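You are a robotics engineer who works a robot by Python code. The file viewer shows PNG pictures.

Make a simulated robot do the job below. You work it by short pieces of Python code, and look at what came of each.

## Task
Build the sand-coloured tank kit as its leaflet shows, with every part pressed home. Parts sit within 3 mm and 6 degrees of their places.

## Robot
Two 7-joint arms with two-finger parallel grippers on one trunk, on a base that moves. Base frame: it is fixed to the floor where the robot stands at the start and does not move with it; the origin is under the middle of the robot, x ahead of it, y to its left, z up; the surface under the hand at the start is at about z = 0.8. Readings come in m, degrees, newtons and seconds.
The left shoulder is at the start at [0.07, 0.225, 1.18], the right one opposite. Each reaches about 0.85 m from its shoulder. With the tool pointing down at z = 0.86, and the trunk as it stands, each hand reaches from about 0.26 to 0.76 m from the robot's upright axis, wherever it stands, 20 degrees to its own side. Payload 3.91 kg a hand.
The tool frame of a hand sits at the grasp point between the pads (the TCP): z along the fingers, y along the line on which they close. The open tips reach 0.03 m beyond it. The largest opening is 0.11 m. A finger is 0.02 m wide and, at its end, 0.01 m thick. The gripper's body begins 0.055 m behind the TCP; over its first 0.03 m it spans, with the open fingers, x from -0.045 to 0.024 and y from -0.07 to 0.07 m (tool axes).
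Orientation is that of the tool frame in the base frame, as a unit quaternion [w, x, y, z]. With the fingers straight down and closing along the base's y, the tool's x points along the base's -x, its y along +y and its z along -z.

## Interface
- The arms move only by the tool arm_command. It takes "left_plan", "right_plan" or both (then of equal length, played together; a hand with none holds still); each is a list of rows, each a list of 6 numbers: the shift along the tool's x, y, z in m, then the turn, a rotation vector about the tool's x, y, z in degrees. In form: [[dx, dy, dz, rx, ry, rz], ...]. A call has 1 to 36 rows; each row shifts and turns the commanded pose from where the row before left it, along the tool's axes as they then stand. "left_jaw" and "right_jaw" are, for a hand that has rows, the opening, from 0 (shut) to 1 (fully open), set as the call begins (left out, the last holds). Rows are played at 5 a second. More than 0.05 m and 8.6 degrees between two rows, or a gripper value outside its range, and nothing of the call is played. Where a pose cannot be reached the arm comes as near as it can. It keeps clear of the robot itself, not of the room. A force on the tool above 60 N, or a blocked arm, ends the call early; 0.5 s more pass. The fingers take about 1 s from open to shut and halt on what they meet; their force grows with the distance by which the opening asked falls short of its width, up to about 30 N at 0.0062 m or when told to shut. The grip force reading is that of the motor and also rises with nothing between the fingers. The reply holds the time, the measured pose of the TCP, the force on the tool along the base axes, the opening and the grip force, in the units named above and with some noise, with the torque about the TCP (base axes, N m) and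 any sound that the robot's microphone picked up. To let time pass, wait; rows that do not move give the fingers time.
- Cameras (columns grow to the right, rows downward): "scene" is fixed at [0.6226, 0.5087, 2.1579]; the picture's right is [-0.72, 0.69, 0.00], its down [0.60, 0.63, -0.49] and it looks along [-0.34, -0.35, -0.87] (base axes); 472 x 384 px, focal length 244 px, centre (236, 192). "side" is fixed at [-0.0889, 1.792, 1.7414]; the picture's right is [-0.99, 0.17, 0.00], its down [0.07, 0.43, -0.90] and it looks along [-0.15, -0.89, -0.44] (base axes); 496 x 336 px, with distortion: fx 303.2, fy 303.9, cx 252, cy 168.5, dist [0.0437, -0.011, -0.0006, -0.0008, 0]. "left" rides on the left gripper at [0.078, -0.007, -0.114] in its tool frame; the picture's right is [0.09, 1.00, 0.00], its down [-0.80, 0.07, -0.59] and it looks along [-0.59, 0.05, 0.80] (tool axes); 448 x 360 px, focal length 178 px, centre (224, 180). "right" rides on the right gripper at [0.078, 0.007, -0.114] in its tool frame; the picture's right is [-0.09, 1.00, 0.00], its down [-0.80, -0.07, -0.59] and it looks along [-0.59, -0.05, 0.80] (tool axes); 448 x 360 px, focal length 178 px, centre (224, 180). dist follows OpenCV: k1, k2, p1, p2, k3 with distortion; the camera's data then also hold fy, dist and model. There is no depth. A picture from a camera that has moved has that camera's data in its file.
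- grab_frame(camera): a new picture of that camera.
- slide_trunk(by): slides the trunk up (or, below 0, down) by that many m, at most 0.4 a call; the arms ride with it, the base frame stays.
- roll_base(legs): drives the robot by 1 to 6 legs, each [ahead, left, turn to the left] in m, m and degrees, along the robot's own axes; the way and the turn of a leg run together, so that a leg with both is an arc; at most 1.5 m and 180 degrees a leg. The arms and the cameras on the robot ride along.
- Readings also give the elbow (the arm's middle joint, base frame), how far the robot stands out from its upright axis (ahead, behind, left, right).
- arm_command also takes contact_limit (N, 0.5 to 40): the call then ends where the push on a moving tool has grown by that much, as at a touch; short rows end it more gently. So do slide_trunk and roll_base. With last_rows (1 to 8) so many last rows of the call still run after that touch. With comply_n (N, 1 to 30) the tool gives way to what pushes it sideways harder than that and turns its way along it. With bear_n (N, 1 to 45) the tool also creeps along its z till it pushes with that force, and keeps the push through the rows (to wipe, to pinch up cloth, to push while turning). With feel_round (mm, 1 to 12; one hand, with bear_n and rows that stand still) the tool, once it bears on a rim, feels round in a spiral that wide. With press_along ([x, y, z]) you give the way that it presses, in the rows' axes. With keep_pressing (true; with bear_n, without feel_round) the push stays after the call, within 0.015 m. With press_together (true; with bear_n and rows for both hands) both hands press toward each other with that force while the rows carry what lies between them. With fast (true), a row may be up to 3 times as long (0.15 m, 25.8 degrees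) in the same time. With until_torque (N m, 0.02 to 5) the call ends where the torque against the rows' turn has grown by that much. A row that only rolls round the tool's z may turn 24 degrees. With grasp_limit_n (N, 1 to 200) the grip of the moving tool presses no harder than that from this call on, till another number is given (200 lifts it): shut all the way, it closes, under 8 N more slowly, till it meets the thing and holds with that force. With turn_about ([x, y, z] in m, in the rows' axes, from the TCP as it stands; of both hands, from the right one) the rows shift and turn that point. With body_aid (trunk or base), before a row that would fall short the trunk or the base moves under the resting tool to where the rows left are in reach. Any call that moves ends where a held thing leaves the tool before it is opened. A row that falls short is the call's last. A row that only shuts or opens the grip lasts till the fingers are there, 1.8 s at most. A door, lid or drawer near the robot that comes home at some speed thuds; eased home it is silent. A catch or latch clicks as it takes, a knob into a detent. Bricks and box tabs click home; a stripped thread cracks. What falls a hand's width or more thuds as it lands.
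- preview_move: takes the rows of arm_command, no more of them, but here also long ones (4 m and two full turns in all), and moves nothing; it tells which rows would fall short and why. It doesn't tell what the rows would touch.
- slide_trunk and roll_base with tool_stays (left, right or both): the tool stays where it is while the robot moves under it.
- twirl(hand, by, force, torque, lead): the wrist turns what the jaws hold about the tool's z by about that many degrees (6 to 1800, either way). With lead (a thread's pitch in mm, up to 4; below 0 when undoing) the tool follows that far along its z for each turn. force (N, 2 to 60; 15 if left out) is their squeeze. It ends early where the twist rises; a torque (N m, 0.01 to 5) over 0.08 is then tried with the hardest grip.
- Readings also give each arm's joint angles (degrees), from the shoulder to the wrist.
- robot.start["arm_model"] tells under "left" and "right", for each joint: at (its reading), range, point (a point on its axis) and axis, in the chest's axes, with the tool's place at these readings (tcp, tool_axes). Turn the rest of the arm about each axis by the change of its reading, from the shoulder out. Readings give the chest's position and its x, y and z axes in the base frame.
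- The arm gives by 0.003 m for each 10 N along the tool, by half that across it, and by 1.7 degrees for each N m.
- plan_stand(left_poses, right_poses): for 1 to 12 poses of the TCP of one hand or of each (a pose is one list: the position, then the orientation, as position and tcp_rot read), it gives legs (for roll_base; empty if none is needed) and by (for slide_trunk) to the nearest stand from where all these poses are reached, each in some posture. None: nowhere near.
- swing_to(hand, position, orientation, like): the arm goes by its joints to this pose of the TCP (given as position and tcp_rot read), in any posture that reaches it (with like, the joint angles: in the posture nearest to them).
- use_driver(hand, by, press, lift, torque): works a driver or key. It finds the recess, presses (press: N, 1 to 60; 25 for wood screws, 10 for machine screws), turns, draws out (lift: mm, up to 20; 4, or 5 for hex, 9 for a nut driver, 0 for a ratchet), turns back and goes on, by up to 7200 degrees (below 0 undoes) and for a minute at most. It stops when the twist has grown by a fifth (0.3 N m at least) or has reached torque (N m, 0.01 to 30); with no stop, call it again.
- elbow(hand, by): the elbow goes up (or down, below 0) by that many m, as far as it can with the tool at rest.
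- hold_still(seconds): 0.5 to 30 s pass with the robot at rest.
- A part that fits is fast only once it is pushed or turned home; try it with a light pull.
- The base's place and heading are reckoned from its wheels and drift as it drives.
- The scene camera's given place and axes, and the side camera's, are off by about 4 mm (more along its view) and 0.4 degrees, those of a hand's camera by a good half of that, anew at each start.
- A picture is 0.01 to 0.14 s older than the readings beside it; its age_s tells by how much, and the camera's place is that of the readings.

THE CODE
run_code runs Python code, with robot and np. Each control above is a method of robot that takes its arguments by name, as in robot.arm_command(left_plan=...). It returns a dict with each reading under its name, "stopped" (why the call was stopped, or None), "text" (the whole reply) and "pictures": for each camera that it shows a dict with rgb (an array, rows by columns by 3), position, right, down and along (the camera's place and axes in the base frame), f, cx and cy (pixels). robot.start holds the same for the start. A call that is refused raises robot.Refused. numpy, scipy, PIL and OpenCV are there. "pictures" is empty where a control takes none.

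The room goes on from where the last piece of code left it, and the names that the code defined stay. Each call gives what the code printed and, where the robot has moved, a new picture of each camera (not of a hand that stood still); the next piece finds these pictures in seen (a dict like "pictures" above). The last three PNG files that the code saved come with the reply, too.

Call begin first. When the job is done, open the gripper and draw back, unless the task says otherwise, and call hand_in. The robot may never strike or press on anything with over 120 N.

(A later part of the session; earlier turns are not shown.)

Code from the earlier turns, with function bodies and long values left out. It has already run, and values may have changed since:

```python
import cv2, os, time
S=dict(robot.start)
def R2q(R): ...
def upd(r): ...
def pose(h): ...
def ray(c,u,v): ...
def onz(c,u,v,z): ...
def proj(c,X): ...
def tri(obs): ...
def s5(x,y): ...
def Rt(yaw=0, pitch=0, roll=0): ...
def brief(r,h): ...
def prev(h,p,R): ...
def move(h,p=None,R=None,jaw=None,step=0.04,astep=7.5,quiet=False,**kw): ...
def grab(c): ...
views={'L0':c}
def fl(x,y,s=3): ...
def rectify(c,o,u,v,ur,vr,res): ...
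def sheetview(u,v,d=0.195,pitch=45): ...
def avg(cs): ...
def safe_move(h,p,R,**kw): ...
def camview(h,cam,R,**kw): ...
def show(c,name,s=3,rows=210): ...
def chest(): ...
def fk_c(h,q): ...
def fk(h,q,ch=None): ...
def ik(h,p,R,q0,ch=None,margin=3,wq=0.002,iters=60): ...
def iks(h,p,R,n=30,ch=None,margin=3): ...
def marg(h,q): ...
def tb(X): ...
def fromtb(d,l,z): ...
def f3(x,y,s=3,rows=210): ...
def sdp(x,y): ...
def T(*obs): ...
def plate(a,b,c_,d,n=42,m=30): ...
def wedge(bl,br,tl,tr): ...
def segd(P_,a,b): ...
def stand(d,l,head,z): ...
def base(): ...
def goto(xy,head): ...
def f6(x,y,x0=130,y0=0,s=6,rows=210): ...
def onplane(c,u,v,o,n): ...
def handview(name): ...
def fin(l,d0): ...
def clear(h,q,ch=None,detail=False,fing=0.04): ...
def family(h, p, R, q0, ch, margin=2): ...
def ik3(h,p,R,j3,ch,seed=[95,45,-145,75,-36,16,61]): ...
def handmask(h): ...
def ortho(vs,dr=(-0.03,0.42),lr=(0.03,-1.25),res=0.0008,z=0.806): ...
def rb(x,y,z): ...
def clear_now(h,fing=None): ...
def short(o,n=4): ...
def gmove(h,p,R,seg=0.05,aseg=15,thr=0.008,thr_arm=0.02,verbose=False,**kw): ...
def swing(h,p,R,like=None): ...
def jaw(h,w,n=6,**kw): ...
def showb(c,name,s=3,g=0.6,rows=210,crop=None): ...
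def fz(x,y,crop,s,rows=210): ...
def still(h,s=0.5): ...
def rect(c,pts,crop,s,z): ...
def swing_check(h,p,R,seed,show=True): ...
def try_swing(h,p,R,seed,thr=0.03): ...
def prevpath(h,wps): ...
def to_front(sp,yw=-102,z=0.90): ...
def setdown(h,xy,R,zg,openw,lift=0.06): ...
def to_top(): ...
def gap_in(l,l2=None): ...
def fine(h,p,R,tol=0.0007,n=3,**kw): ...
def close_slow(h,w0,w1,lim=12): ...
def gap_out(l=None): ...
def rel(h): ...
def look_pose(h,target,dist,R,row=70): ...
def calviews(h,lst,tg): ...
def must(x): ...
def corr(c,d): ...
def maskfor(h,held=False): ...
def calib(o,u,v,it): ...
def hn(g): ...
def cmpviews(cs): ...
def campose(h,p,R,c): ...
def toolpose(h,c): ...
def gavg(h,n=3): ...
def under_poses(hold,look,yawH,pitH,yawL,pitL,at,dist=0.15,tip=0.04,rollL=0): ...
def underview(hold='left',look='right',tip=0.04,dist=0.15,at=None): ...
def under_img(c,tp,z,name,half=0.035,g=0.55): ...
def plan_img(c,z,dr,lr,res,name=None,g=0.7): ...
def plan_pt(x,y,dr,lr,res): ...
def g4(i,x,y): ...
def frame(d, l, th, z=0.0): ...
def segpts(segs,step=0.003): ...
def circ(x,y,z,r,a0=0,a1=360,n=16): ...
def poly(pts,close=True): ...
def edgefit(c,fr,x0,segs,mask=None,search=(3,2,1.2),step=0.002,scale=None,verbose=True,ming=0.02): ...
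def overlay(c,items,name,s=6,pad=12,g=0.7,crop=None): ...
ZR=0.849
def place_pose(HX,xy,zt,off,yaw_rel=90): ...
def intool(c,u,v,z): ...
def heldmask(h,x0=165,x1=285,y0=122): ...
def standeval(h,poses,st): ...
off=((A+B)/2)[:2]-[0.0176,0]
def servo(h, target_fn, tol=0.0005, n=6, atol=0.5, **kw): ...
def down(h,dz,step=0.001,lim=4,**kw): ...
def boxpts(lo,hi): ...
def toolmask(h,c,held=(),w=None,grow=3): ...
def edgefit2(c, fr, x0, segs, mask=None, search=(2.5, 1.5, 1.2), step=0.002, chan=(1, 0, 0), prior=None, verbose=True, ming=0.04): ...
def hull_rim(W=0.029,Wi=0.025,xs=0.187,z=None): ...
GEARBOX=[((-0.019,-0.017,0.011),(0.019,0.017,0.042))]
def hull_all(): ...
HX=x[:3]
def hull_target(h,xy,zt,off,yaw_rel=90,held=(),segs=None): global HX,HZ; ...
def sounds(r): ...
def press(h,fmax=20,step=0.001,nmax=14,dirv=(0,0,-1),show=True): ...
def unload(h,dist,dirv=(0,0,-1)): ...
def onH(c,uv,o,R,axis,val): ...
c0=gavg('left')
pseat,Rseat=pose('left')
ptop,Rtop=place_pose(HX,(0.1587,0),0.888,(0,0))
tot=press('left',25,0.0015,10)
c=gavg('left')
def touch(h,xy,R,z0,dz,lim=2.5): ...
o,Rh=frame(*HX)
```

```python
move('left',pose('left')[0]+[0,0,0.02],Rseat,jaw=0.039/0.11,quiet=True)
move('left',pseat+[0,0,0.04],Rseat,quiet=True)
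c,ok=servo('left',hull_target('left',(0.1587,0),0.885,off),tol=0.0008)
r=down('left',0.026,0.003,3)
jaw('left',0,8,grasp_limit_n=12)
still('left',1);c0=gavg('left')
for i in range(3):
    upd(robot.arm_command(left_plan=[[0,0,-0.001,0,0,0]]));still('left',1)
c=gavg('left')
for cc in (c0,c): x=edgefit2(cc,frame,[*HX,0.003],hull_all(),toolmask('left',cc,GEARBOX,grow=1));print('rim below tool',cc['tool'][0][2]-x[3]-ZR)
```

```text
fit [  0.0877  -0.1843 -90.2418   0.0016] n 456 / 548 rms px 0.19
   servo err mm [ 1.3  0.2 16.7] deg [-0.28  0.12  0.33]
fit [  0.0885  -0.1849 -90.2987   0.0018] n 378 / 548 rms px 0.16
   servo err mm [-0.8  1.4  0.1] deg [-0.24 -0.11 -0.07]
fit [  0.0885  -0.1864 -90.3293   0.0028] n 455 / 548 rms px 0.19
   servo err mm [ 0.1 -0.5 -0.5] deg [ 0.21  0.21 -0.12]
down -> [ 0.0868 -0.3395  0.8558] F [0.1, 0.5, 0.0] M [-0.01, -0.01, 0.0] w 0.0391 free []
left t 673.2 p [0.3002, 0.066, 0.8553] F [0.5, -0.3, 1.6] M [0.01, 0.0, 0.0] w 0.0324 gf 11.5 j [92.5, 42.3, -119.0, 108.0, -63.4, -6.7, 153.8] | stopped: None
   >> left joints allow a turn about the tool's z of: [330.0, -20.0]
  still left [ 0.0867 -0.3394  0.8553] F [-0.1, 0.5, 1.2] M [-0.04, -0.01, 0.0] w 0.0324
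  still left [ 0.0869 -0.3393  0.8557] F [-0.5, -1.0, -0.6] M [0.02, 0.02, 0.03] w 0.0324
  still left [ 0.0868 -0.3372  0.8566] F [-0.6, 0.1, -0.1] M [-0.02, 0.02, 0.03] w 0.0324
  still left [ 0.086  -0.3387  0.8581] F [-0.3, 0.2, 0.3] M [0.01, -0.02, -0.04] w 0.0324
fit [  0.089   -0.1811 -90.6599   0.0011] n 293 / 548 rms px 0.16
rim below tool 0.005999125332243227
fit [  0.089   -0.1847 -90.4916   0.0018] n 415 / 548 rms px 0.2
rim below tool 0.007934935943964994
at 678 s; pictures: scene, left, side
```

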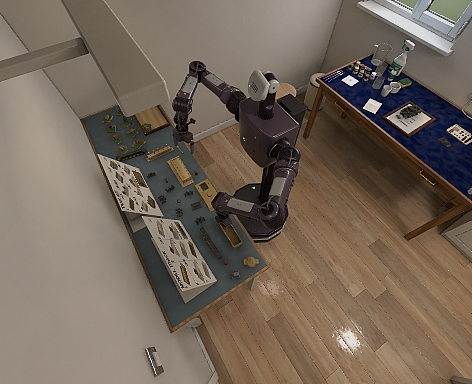

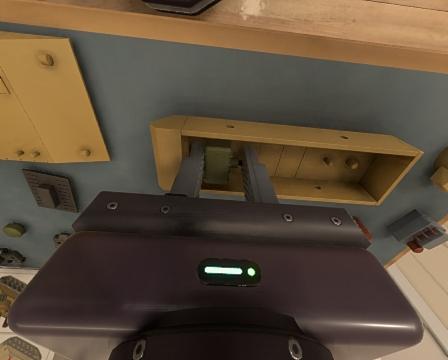

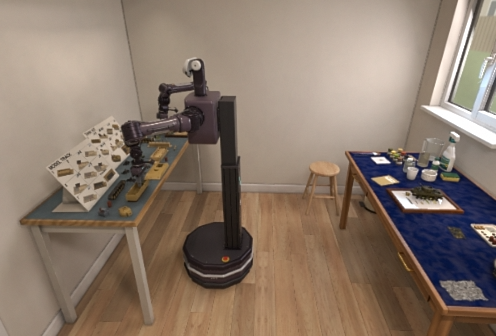

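```python
def shift(c0,c1,box):
    x0,y0,x1,y1=box;g=[cv2.cvtColor(c['rgb'],cv2.COLOR_RGB2GRAY).astype(np.float32)[y0:y1,x0:x1] for c in (c0,c1)]
    w=np.eye(2,3,dtype=np.float32)
    try: _,w=cv2.findTransformECC(g[0],g[1],w,cv2.MOTION_TRANSLATION,(3,100,1e-6),None,3)
    except cv2.error: return None
    return w[:,2].round(2)
print('deck',shift(c0,c,(40,120,120,175)),'hull nose',shift(c0,c,(140,105,200,150)),'hull rear',shift(c0,c,(310,125,430,200)),'block',shift(c0,c,(207,145,235,185)))
r=down('left',0.006,0.001,4)
tot=press('left',10,0.0015,5);unload('left',tot)
jaw('left',0.039,5)
move('left',pose('left')[0]+[0,0,0.035],Rseat,step=0.005,quiet=True)
must(safe_move('left',fromtb(0.15,-0.10,0.95),Rt(-30,0),jaw=1.0))
c=gavg('left');showb(c,'a.png',4,g=0.8);views['e1']=c
```

```text
deck [ 1.84 -1.58] hull nose [ 0.79 -1.55] hull rear [-2.25 -1.95] block [ 0.15 -0.23]
down -> [ 0.0862 -0.3388  0.8549] F [-0.2, 0.0, -0.8] M [0.04, -0.01, 0.02] w 0.0324 STOP []
   [ 0.0866 -0.3384  0.8545] F [-1.8, 0.0, 3.6] M [-0.03, 0.03, 0.0] w 0.0324 []
   [ 0.0866 -0.3385  0.8545] F [-1.8, 1.1, 9.7] M [-0.03, 0.07, -0.03] w 0.0324 []
   [ 0.0872 -0.3384  0.8535] F [-1.8, 1.5, 11.9] M [-0.03, 0.03, 0.03] w 0.0324 []
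  unloaded [ 0.0862 -0.3381  0.8553] F [0.7, 0.4, 0.7] []
left t 685.4 p [0.3002, 0.0681, 0.8539] F [0.3, 0.1, 0.3] M [0.01, 0.03, 0.03] w 0.0396 gf 0.0 j [92.1, 42.5, -118.7, 107.8, -63.6, -6.8, 153.6] | stopped: None
   >> left joints allow a turn about the tool's z of: [330.0, -20.0]
left t 689.7 p [0.4112, 0.2893, 0.9532] F [0.1, -0.3, 0.0] M [0.01, 0.0, -0.01] w 0.1099 gf 0.1 j [110.2, 65.8, -123.5, 89.2, -74.7, 8.6, 95.1] | stopped: None
   >> left joints allow a turn about the tool's z of: [270.0, -80.0]
   err mm [-0.7159  2.3163  3.2   ] deg [-0.5  -0.1   0.45]
at 690 s; pictures: scene, left, side, a.png
```

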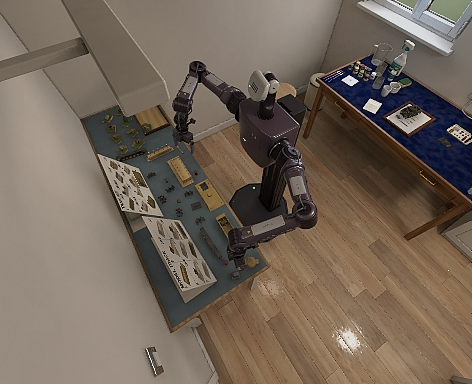

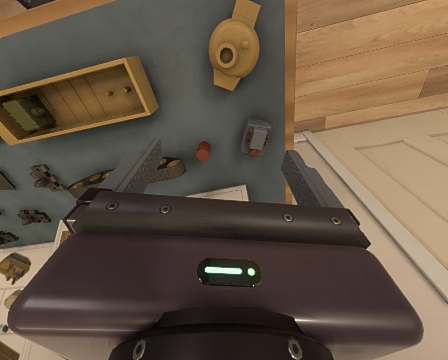

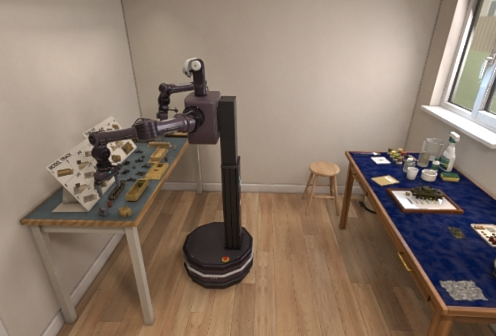

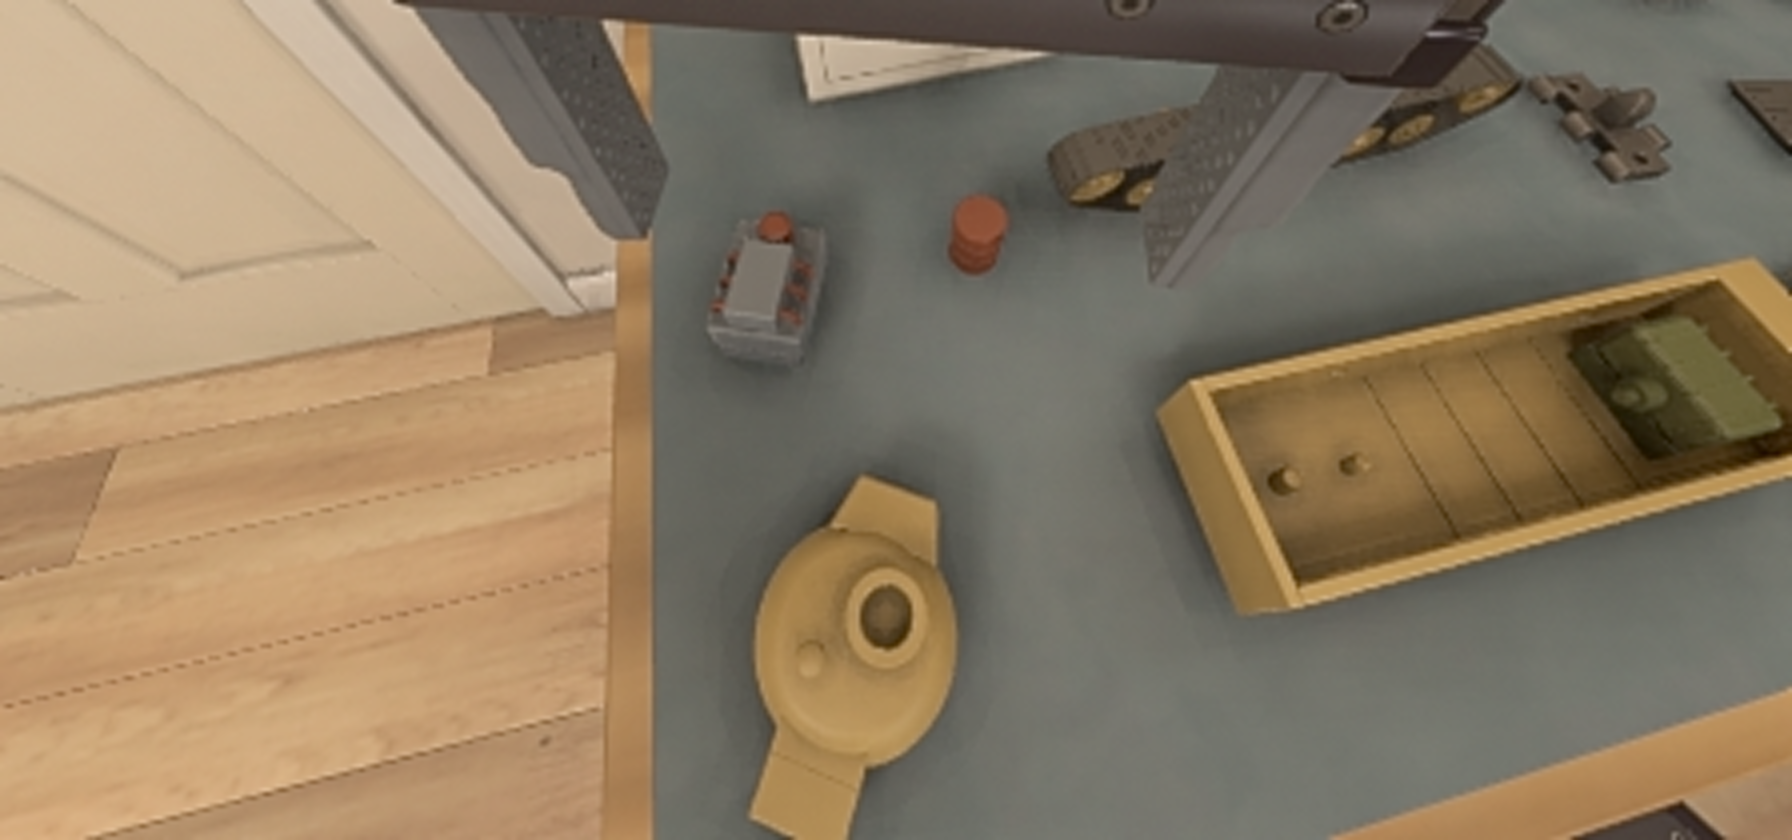

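```python
EV=[]
for cam,R in [((0.175,-0.06,1.0),Rt(-35,-3)),((0.10,-0.035,0.985),Rt(-35,8)),((0.23,0.03,0.99),Rt(-120,8))]:
    c=camview('left',fromtb(*cam),R,quiet=True);must(c);EV.append(c)
def zoom(c,X,name,half=35,s=14,g=0.7):
    u,v=proj(c,X).round().astype(int);x0,y0,x1,y1=max(0,u-half),max(0,v-half),min(448,u+half),min(360,v+half)
    return overlay(c,[],name,s,g=g,crop=(x0,y0,x1,y1))
ZF=[zoom(c,fromtb(0.188,-0.06,0.82),n+'.png',40,12) for c,n in zip(EV,'abc')]
```

```text
at 695 s; pictures: scene, left, side, a.png, b.png, c.png
```

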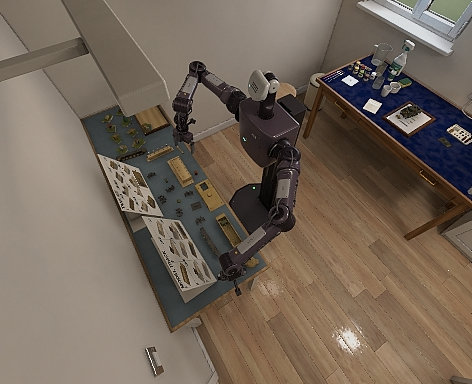

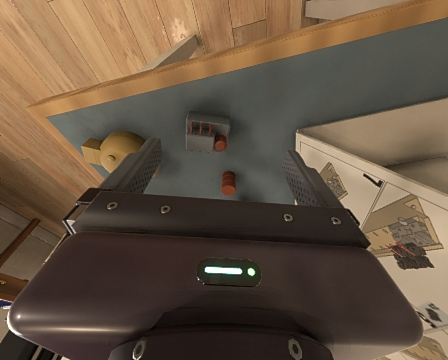

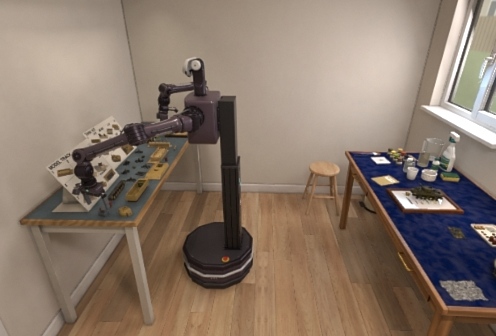

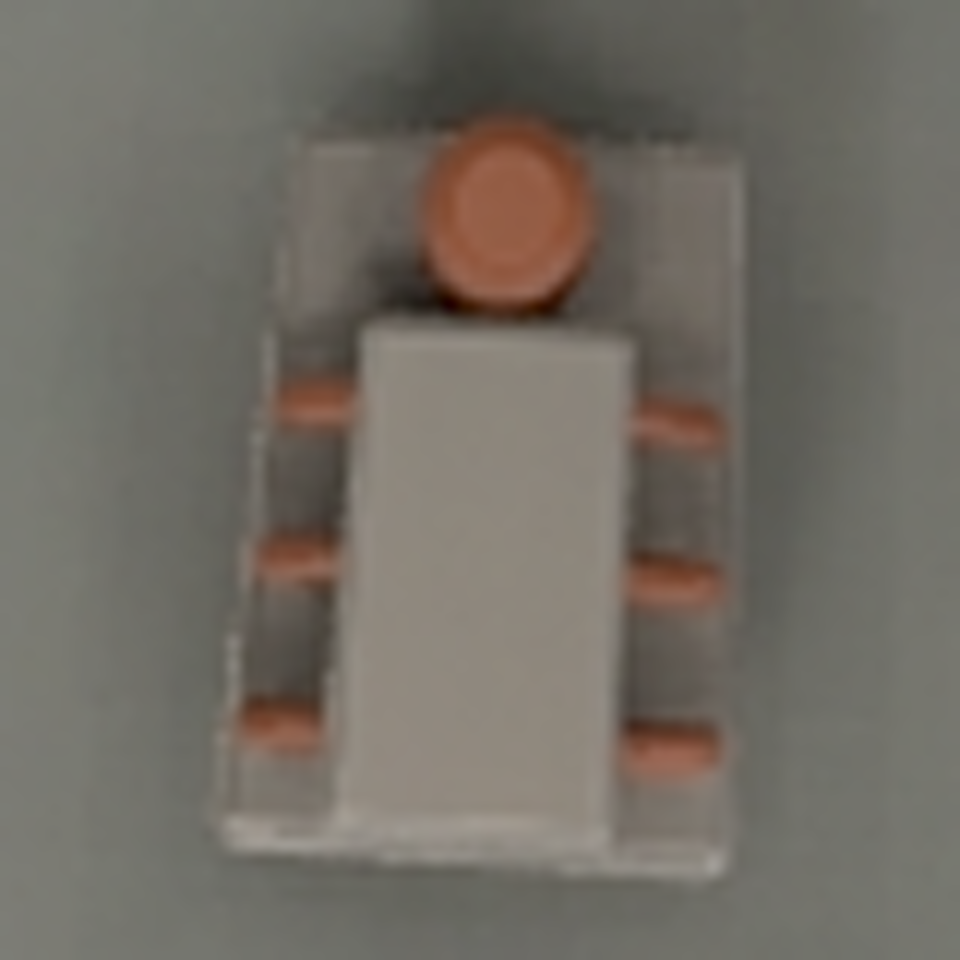

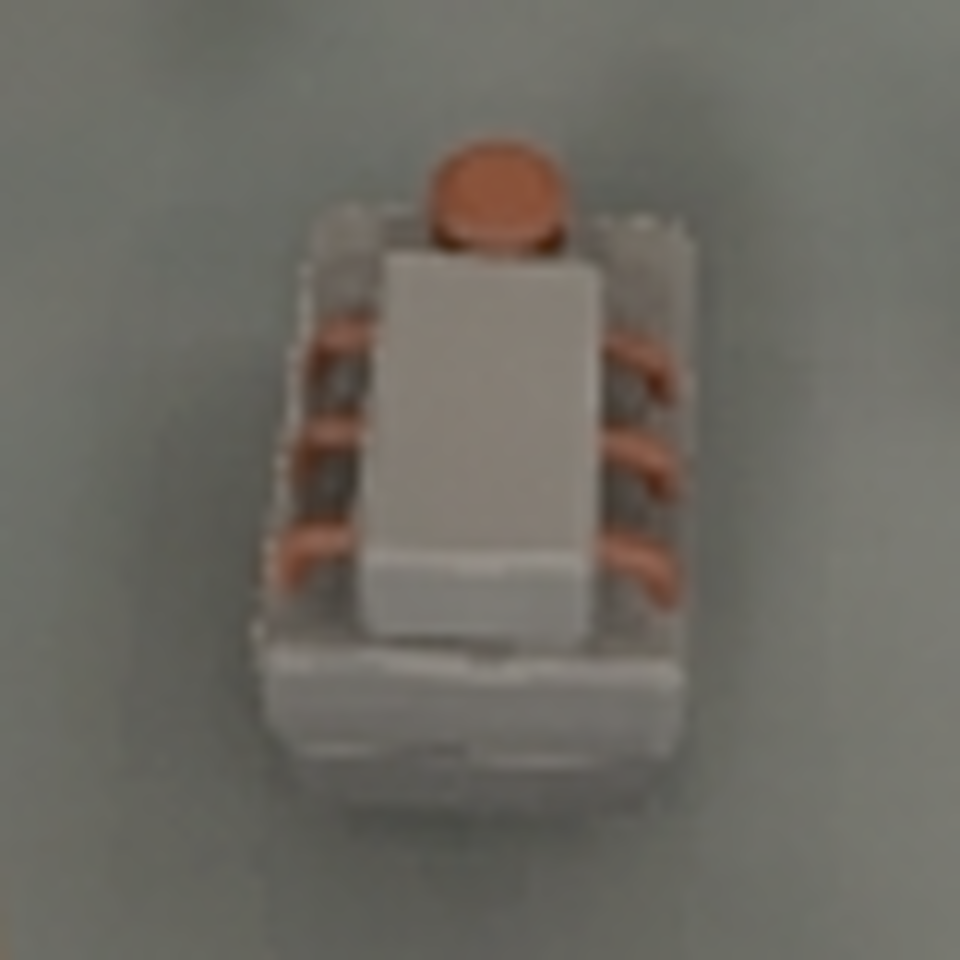

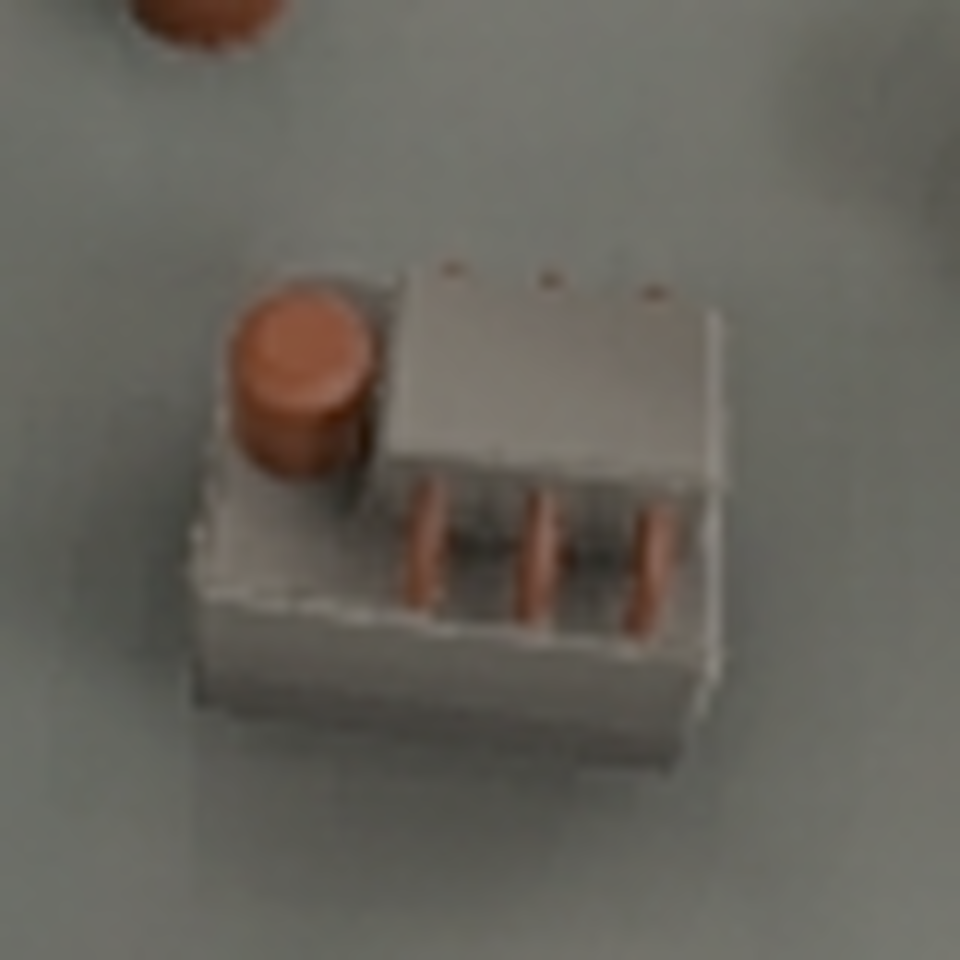

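```python
E={}
for n,o in dict(
 base_rl=[(0,218,845),(1,258,655),(2,718,662)],
 base_rr=[(0,728,878),(1,686,675)],
 base_fl=[(0,296,138),(1,318,210),(2,198,590)],
 base_fr=[(0,748,157),(1,692,228)],
 head_rl=[(0,338,812),(1,358,548),(2,720,490)],
 head_rr=[(0,608,830),(1,592,558),(2,718,315)],
 head_fl=[(0,364,322),(1,385,252),(2,388,455)],
 head_fr=[(0,636,342),(1,598,265),(2,412,275)],
 cyl=[(0,508,205),(1,498,187),(2,302,345)],
 pipe=[(0,262,722),(1,290,545),(2,652,560)],
 ).items():
    X,e=tri([(EV[i],*ZF[i](x,y)) for i,x,y in o]);E[n]=tb(X);print(n,tb(X),e)
for z in (0.825,):
    C=np.array([tb(onz(EV[0],*ZF[0](*pp),z)) for pp in [(218,845),(728,878),(748,157),(296,138)]])
    ax=(C[2]+C[3]-C[0]-C[1])/2;print(C.mean(0),np.linalg.norm(ax),np.linalg.norm(C[0]-C[1]),np.degrees(np.arctan2(ax[1],ax[0])))
```

```text
base_rl [ 0.1745 -0.0378  0.8256] [0.0011, 0.0008, 0.0007]
base_rr [ 0.1621 -0.0687  0.8295] [0.0002, 0.0002]
base_fl [ 0.2145 -0.0528  0.8256] [0.0007, 0.0006, 0.0005]
base_fr [ 0.2018 -0.0849  0.8273] [0.0001, 0.0001]
head_rl [ 0.1739 -0.0465  0.8384] [0.0011, 0.001, 0.001]
head_rr [ 0.1679 -0.0622  0.8385] [0.0008, 0.0012, 0.0011]
head_fl [ 0.1989 -0.0551  0.8385] [0.0006, 0.001, 0.0009]
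head_fr [ 0.1923 -0.0718  0.8383] [0.0009, 0.0011, 0.0011]
cyl [ 0.203  -0.0665  0.8381] [0.0006, 0.0007, 0.0006]
pipe [ 0.1793 -0.0429  0.8333] [0.0006, 0.0006, 0.0005]
[ 0.1878 -0.0612  0.825 ] 0.04345005631873258 0.03330711598685607 -21.01849863929041
at 695 s; pictures: none, as the robot has not moved
```

```python
Re=Rt(-12-21.2-90,0)
must(safe_move('left',fromtb(0.1882,-0.0612,0.885),Re,jaw=0.062/0.11,quiet=True))
upd(robot.hold_still(seconds=0.5));c=gavg('left')
ENG=poly([(-.0215,-.0167,0.826),(.0215,-.0167,0.826),(.0215,.0167,0.826),(-.0215,.0167,0.826)])
HEAD=poly([(-.0185,-.0087,0.8384),(.008,-.0087,0.8384),(.008,.0087,0.8384),(-.0185,.0087,0.8384)])+circ(0.0155,0,0.8384,0.005)
f=overlay(c,[(frame(0.1882,-0.0612,-21.2),ENG+HEAD,(0,255,0))],'a.png',12,pad=20)
```

```text
at 697 s; pictures: scene, left, side, a.png
```

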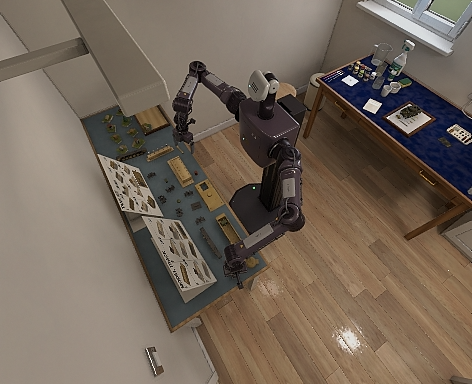

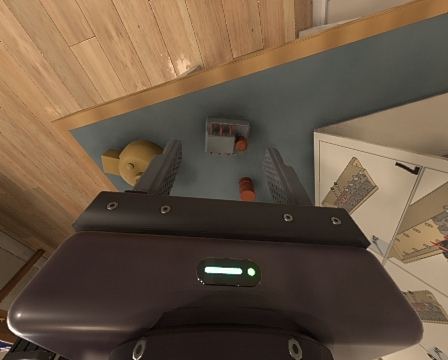

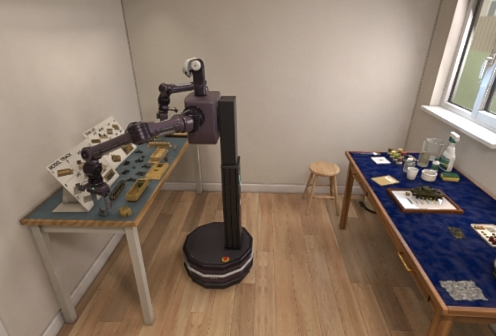

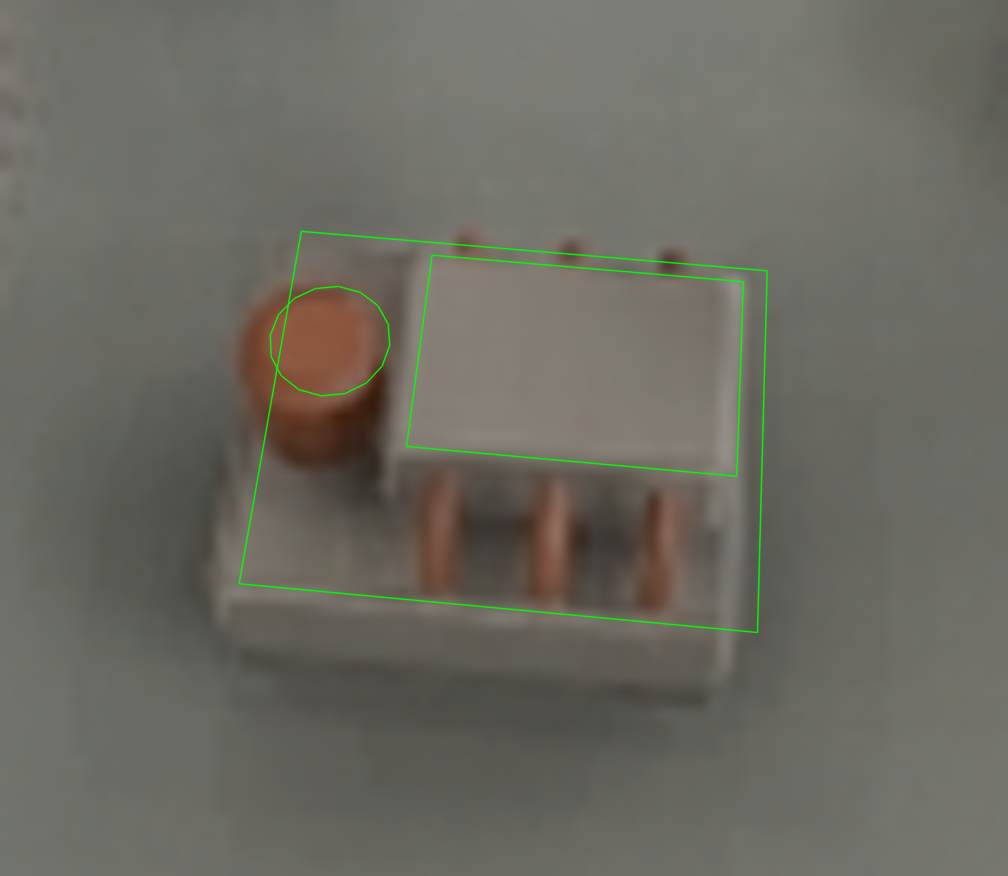

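```python
pe=fromtb(0.1882,-0.0612,0.843)+Re[:,1]*0.0015
r=move('left',pe,Re,step=0.005,contact_limit=3,quiet=True)
fine('left',pe,Re,tol=0.001,n=2)
close_slow('left',0.054,0.046,lim=20)
upd(robot.hold_still(seconds=0.5));zg_eng=S['left_position'][2];print(zg_eng)
c=gavg('left');showb(c,'a.png',10,crop=(170,0,290,110),g=0.7)
must(safe_move('left',fromtb(0.16,-0.10,0.98),Rt(-105,0),quiet=True))
c,tp,back=underview(at=fromtb(0.14,-0.46,1.08),tip=zg_eng-0.8)
views['eng_under']=(c,tp)
under_img(c,tp,zg_eng-0.8,'b.png')
```

```text
at [ 0.1895 -0.0624  0.8437] err [-0.2 -0.7  0.7] [0.1 0.1 0. ]
left t 703.3 p [0.4586, 0.3162, 0.8437] F [0.0, 0.4, 0.3] M [0.04, -0.02, -0.01] w 0.043 gf 17.3 j [91.8, 54.2, -124.5, 66.4, -59.2, 13.5, -5.0] | stopped: None
   >> left joints allow a turn about the tool's z of: [170.0, -190.0]
0.8437
at 714 s; pictures: scene, right, left, side, a.png, b.png
```

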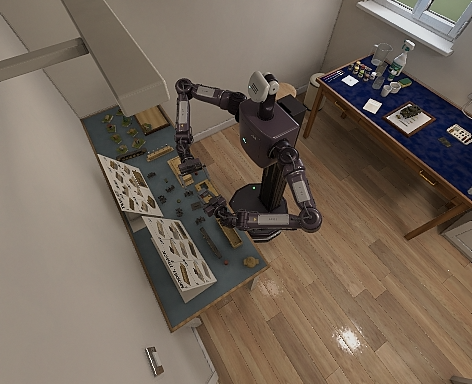

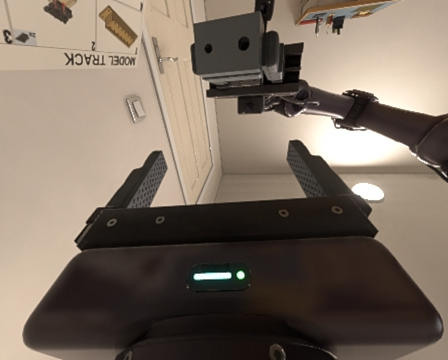

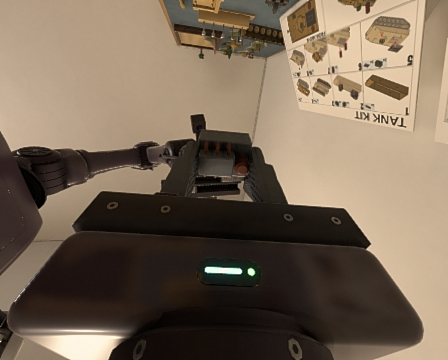

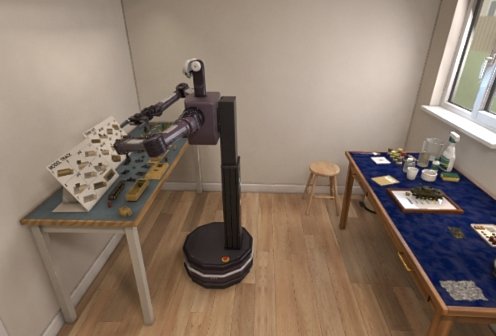

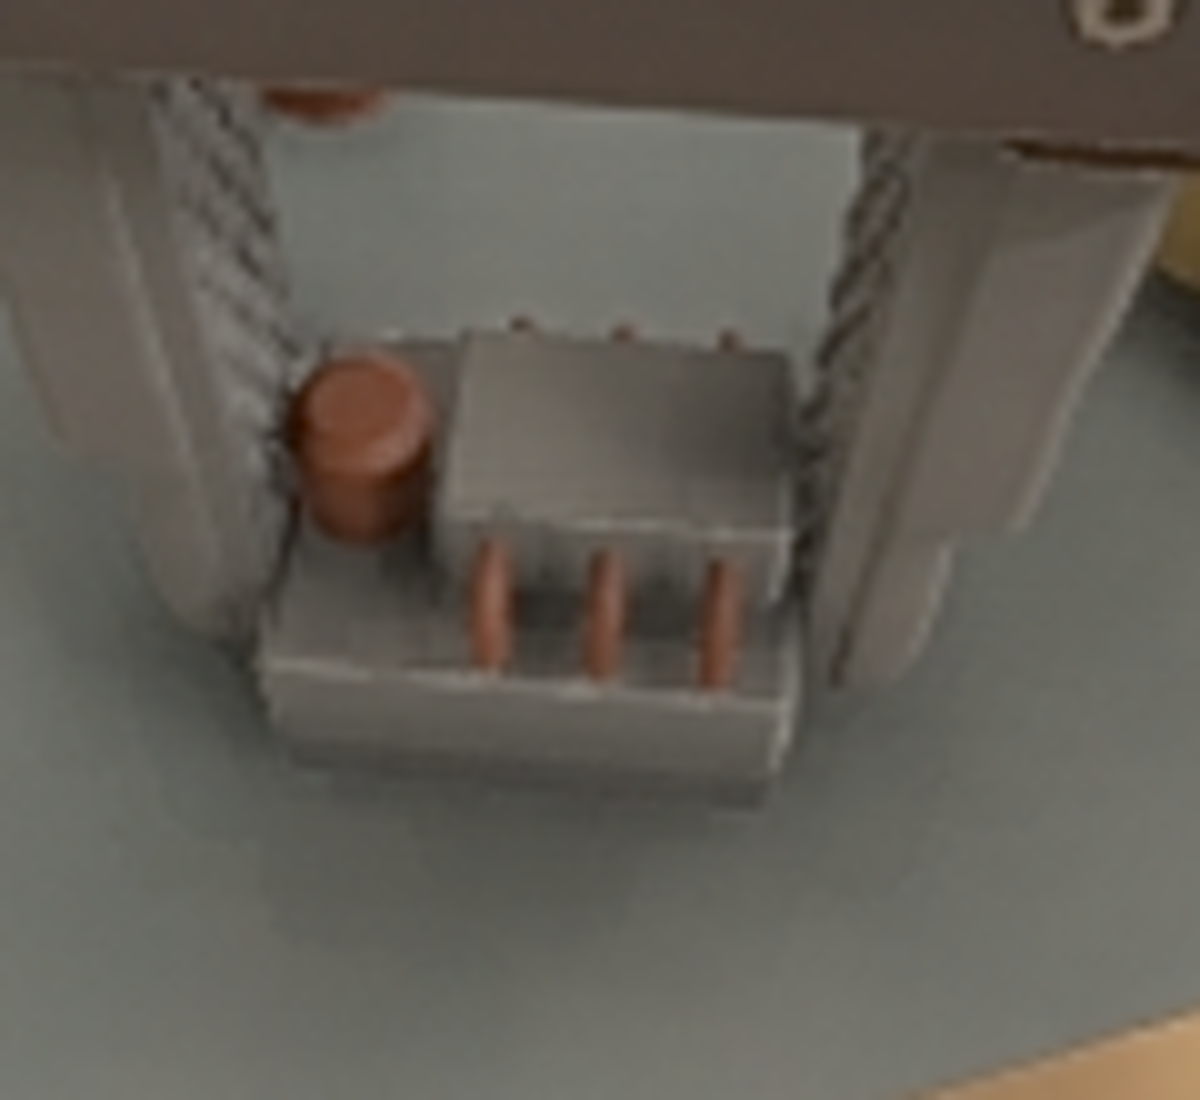

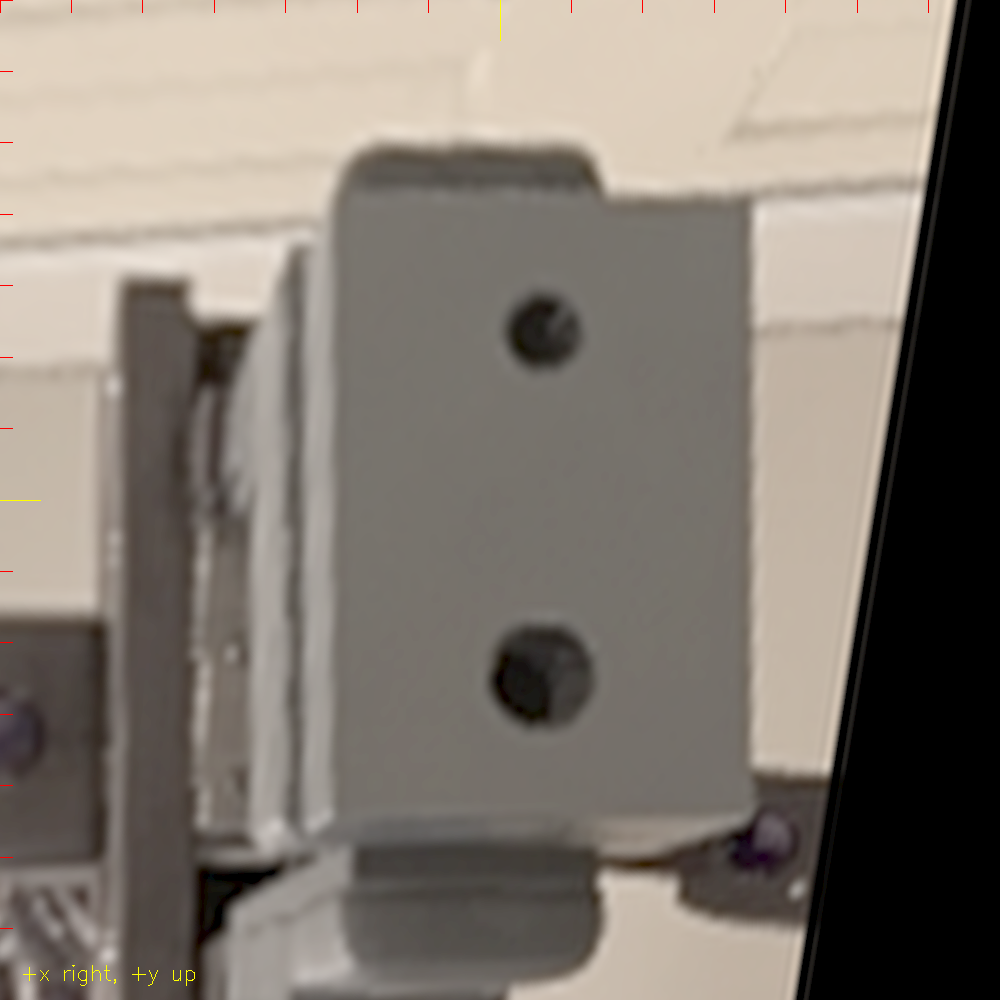

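```python
must(safe_move('right',*back,quiet=True))
must(safe_move('right',fromtb(0.08,-0.78,1.06),Rt(15,10),quiet=True))
c=gavg('left');zb=zg_eng-0.8002
A=intool(c,*fz(295,768,(170,0),10),zb);B=intool(c,*fz(765,808,(170,0),10),zb);print(A,B,np.linalg.norm(A-B))
A2=intool(c,*fz(262,662,(170,0),10),zb-0.026);B2=intool(c,*fz(795,702,(170,0),10),zb-0.026);print(A2,B2,np.linalg.norm(A2-B2))
off=np.array([(A[0]+B[0])/2-0.01455,(A[1]+B[1])/2]);print(off)
p,R=place_pose(HX,(0.0397,0),0.93,off,-90)
must(safe_move('left',fromtb(0.11,-0.25,0.98),Rt(-110,0),quiet=True))
print(prevpath('left',[(p,R),(p-[0,0,0.07],R)]))
must(safe_move('left',p,R))
ENGBOX=[((-0.016,-0.023,0.004),(0.022,0.023,0.045))]
c,ok=servo('left',hull_target('left',(0.0397,0),0.905,off,-90,ENGBOX),tol=0.001)
overlay(c,[(frame(*HX,HZ),hull_all()+circ(0.0278,0,0.8285,0.003)+circ(0.0516,0,0.8285,0.002),(255,0,0))],'b.png',None)
```

```text
[0.0178 0.0223 0.0435] [ 0.0175 -0.0212  0.0435] 0.043477400950871485
[0.0193 0.0219 0.0175] [ 0.0186 -0.0209  0.0175] 0.04275469408776877
[0.0031 0.0006]
every row is in reach
left t 723.8 p [0.321, 0.1776, 0.9302] F [0.4, 0.6, 0.3] M [-0.03, -0.01, 0.01] w 0.043 gf 17.2 j [113.4, 61.9, -129.3, 114.6, -68.7, 2.2, -40.1] | stopped: None
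   >> left joints allow a turn about the tool's z of: [130.0, -210.0]
   err mm [-1.4007 -0.1346  0.2   ] deg [ 0.1  -0.13  0.52]
fit [  0.0913  -0.1853 -90.4942   0.0031] n 442 / 548 rms px 0.17
   servo err mm [ 3.9 -2.2 26.9] deg [0.07 0.11 0.43]
fit [  0.0917  -0.1845 -90.479    0.0032] n 417 / 548 rms px 0.22
   servo err mm [ 0.3 -0.5  0. ] deg [-0.04 -0.43  0.02]
at 726 s; pictures: scene, right, left, side, b.png
```

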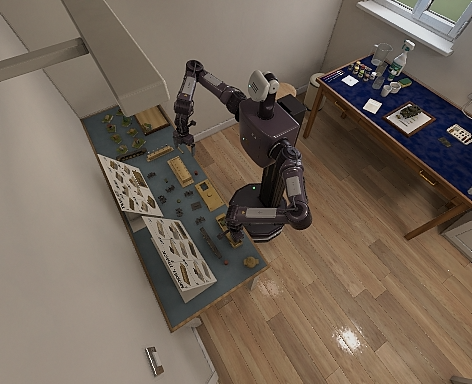

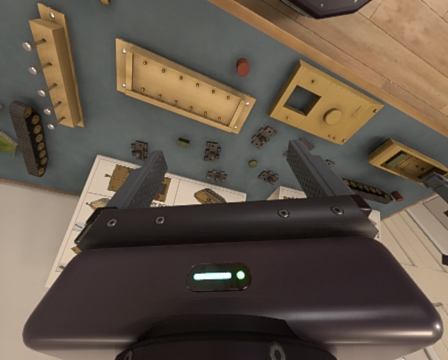

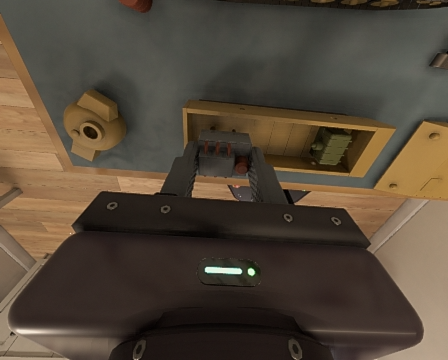

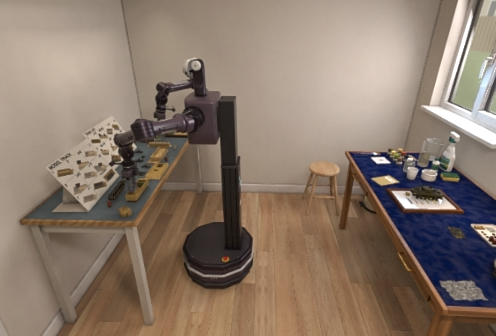

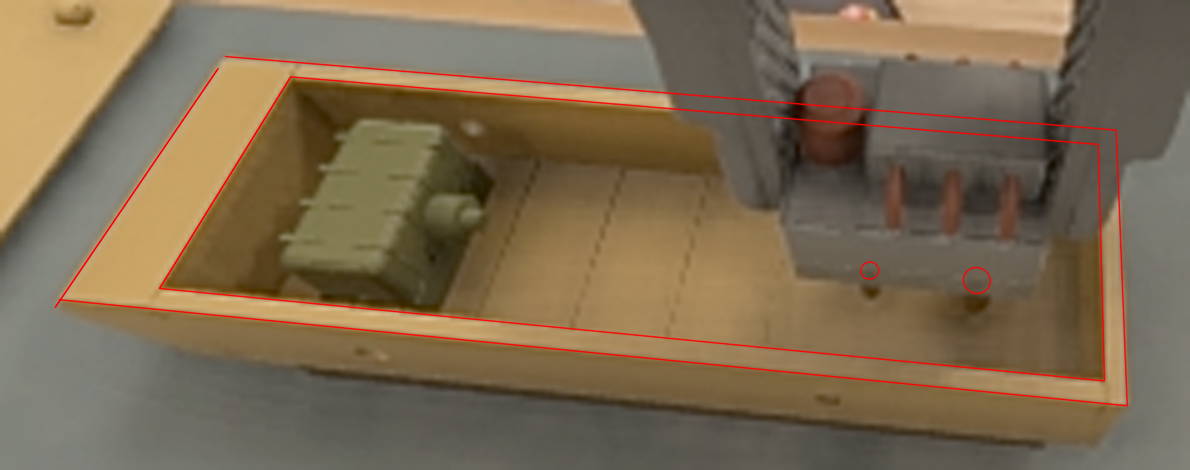

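```python
r=down('left',0.027,0.004)
c,ok=servo('left',hull_target('left',(0.0397,0),0.8775,off,-90,ENGBOX),tol=0.0006,contact_limit=4)
overlay(c,[(frame(*HX,HZ),hull_all(),(255,0,0))],'b.png',None)
if ok: r=down('left',0.019,0.001,4);print('seat expected',0.8188+zb)
```

```text
down -> [ 0.0882 -0.2243  0.8752] F [1.2, 0.3, -0.3] M [0.04, 0.02, -0.01] w 0.043 free []
fit [  0.0906  -0.1843 -90.6165   0.0026] n 341 / 548 rms px 0.18
   servo err mm [ 0.5 -0.5 -0.3] deg [ 0.02 -0.36  0.03]
fit [  0.0904  -0.1845 -90.5731   0.0022] n 341 / 548 rms px 0.17
   servo err mm [-0.1  0.1  0.4] deg [-0.31  0.15  0.03]
down -> [ 0.0875 -0.2232  0.8612] F [-0.6, -0.1, 1.8] M [-0.04, 0.03, -0.01] w 0.043 STOP []
seat expected 0.8623
at 734 s; pictures: scene, left, side, b.png
```

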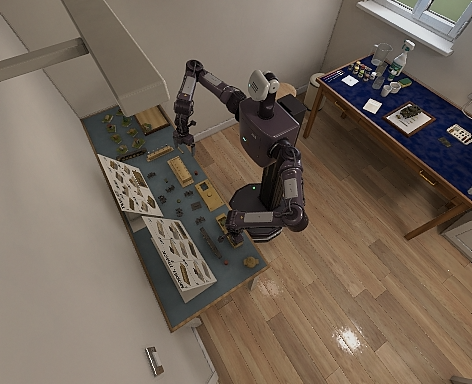

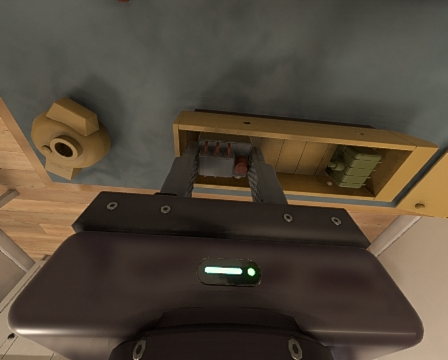

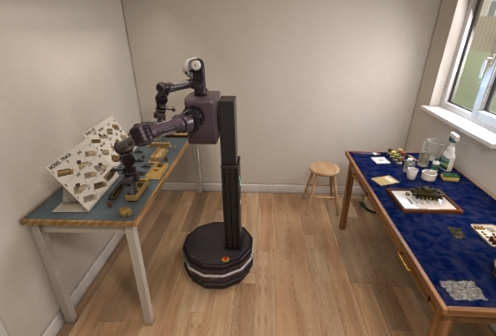

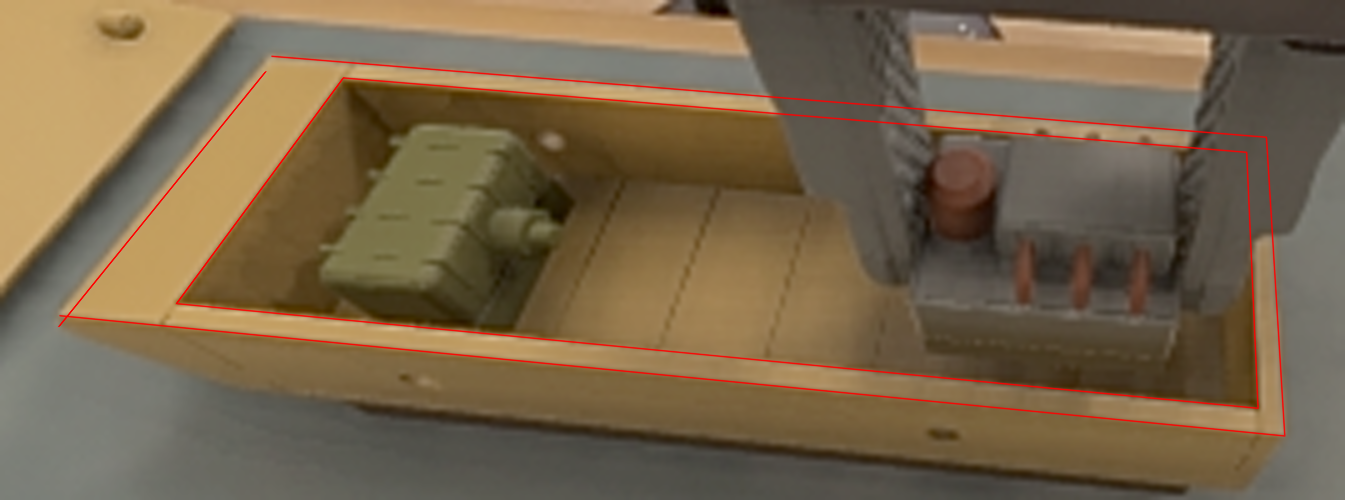

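```python
tot=press('left',18,0.0015,8);unload('left',tot)
jaw('left',0.0475,5)
r=move('left',pose('left')[0]+[0,0,0.045],pose('left')[1],step=0.004,quiet=True,contact_limit=3)
c=gavg('left');showb(c,'a.png',4,g=0.8)
must(safe_move('left',fromtb(0.16,-0.27,0.96),Rt(-100,0),quiet=True,jaw=1.0))
TV=[]
for cam,R in [((0.20,-0.29,1.02),Rt(-14,-8)),((0.06,-0.29,1.0),Rt(-14,15))]:
    c=camview('left',fromtb(*cam),R,quiet=True);must(c);TV.append(c)
TF=[overlay(TV[0],[],'b.png',6,crop=(100,20,350,130),g=0.6),overlay(TV[1],[],'c.png',6,crop=(100,70,350,180),g=0.6)]
```

```text
[ 0.0876 -0.2233  0.8612] F [-0.2, 0.0, 1.7] M [-0.01, 0.03, 0.02] w 0.043 []
   [ 0.0876 -0.2234  0.8611] F [0.6, 0.6, 6.2] M [-0.05, 0.06, -0.01] w 0.043 []
   [ 0.0876 -0.2236  0.861 ] F [0.5, 1.8, 9.5] M [-0.05, 0.09, -0.02] w 0.043 []
   [ 0.0886 -0.2233  0.8627] F [-1.1, 2.3, 14.7] M [-0.05, 0.18, -0.03] w 0.043 []
   [ 0.0887 -0.2234  0.8626] F [-0.8, 4.0, 16.5] M [-0.01, 0.17, -0.03] w 0.043 []
   [ 0.0889 -0.2236  0.8625] F [-1.7, 3.8, 18.8] M [0.0, 0.13, -0.01] w 0.043 []
  unloaded [ 0.0882 -0.224   0.863 ] F [-1.3, 0.6, 0.0] []
left t 742.1 p [0.3254, 0.1791, 0.8623] F [-0.6, 1.1, -0.3] M [-0.01, -0.03, 0.02] w 0.047 gf 0.0 j [96.8, 60.0, -123.1, 107.4, -63.2, -4.9, -44.6] | stopped: None
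   >> left joints allow a turn about the tool's z of: [130.0, -220.0]
at 753 s; pictures: scene, left, side, a.png, b.png, c.png
```

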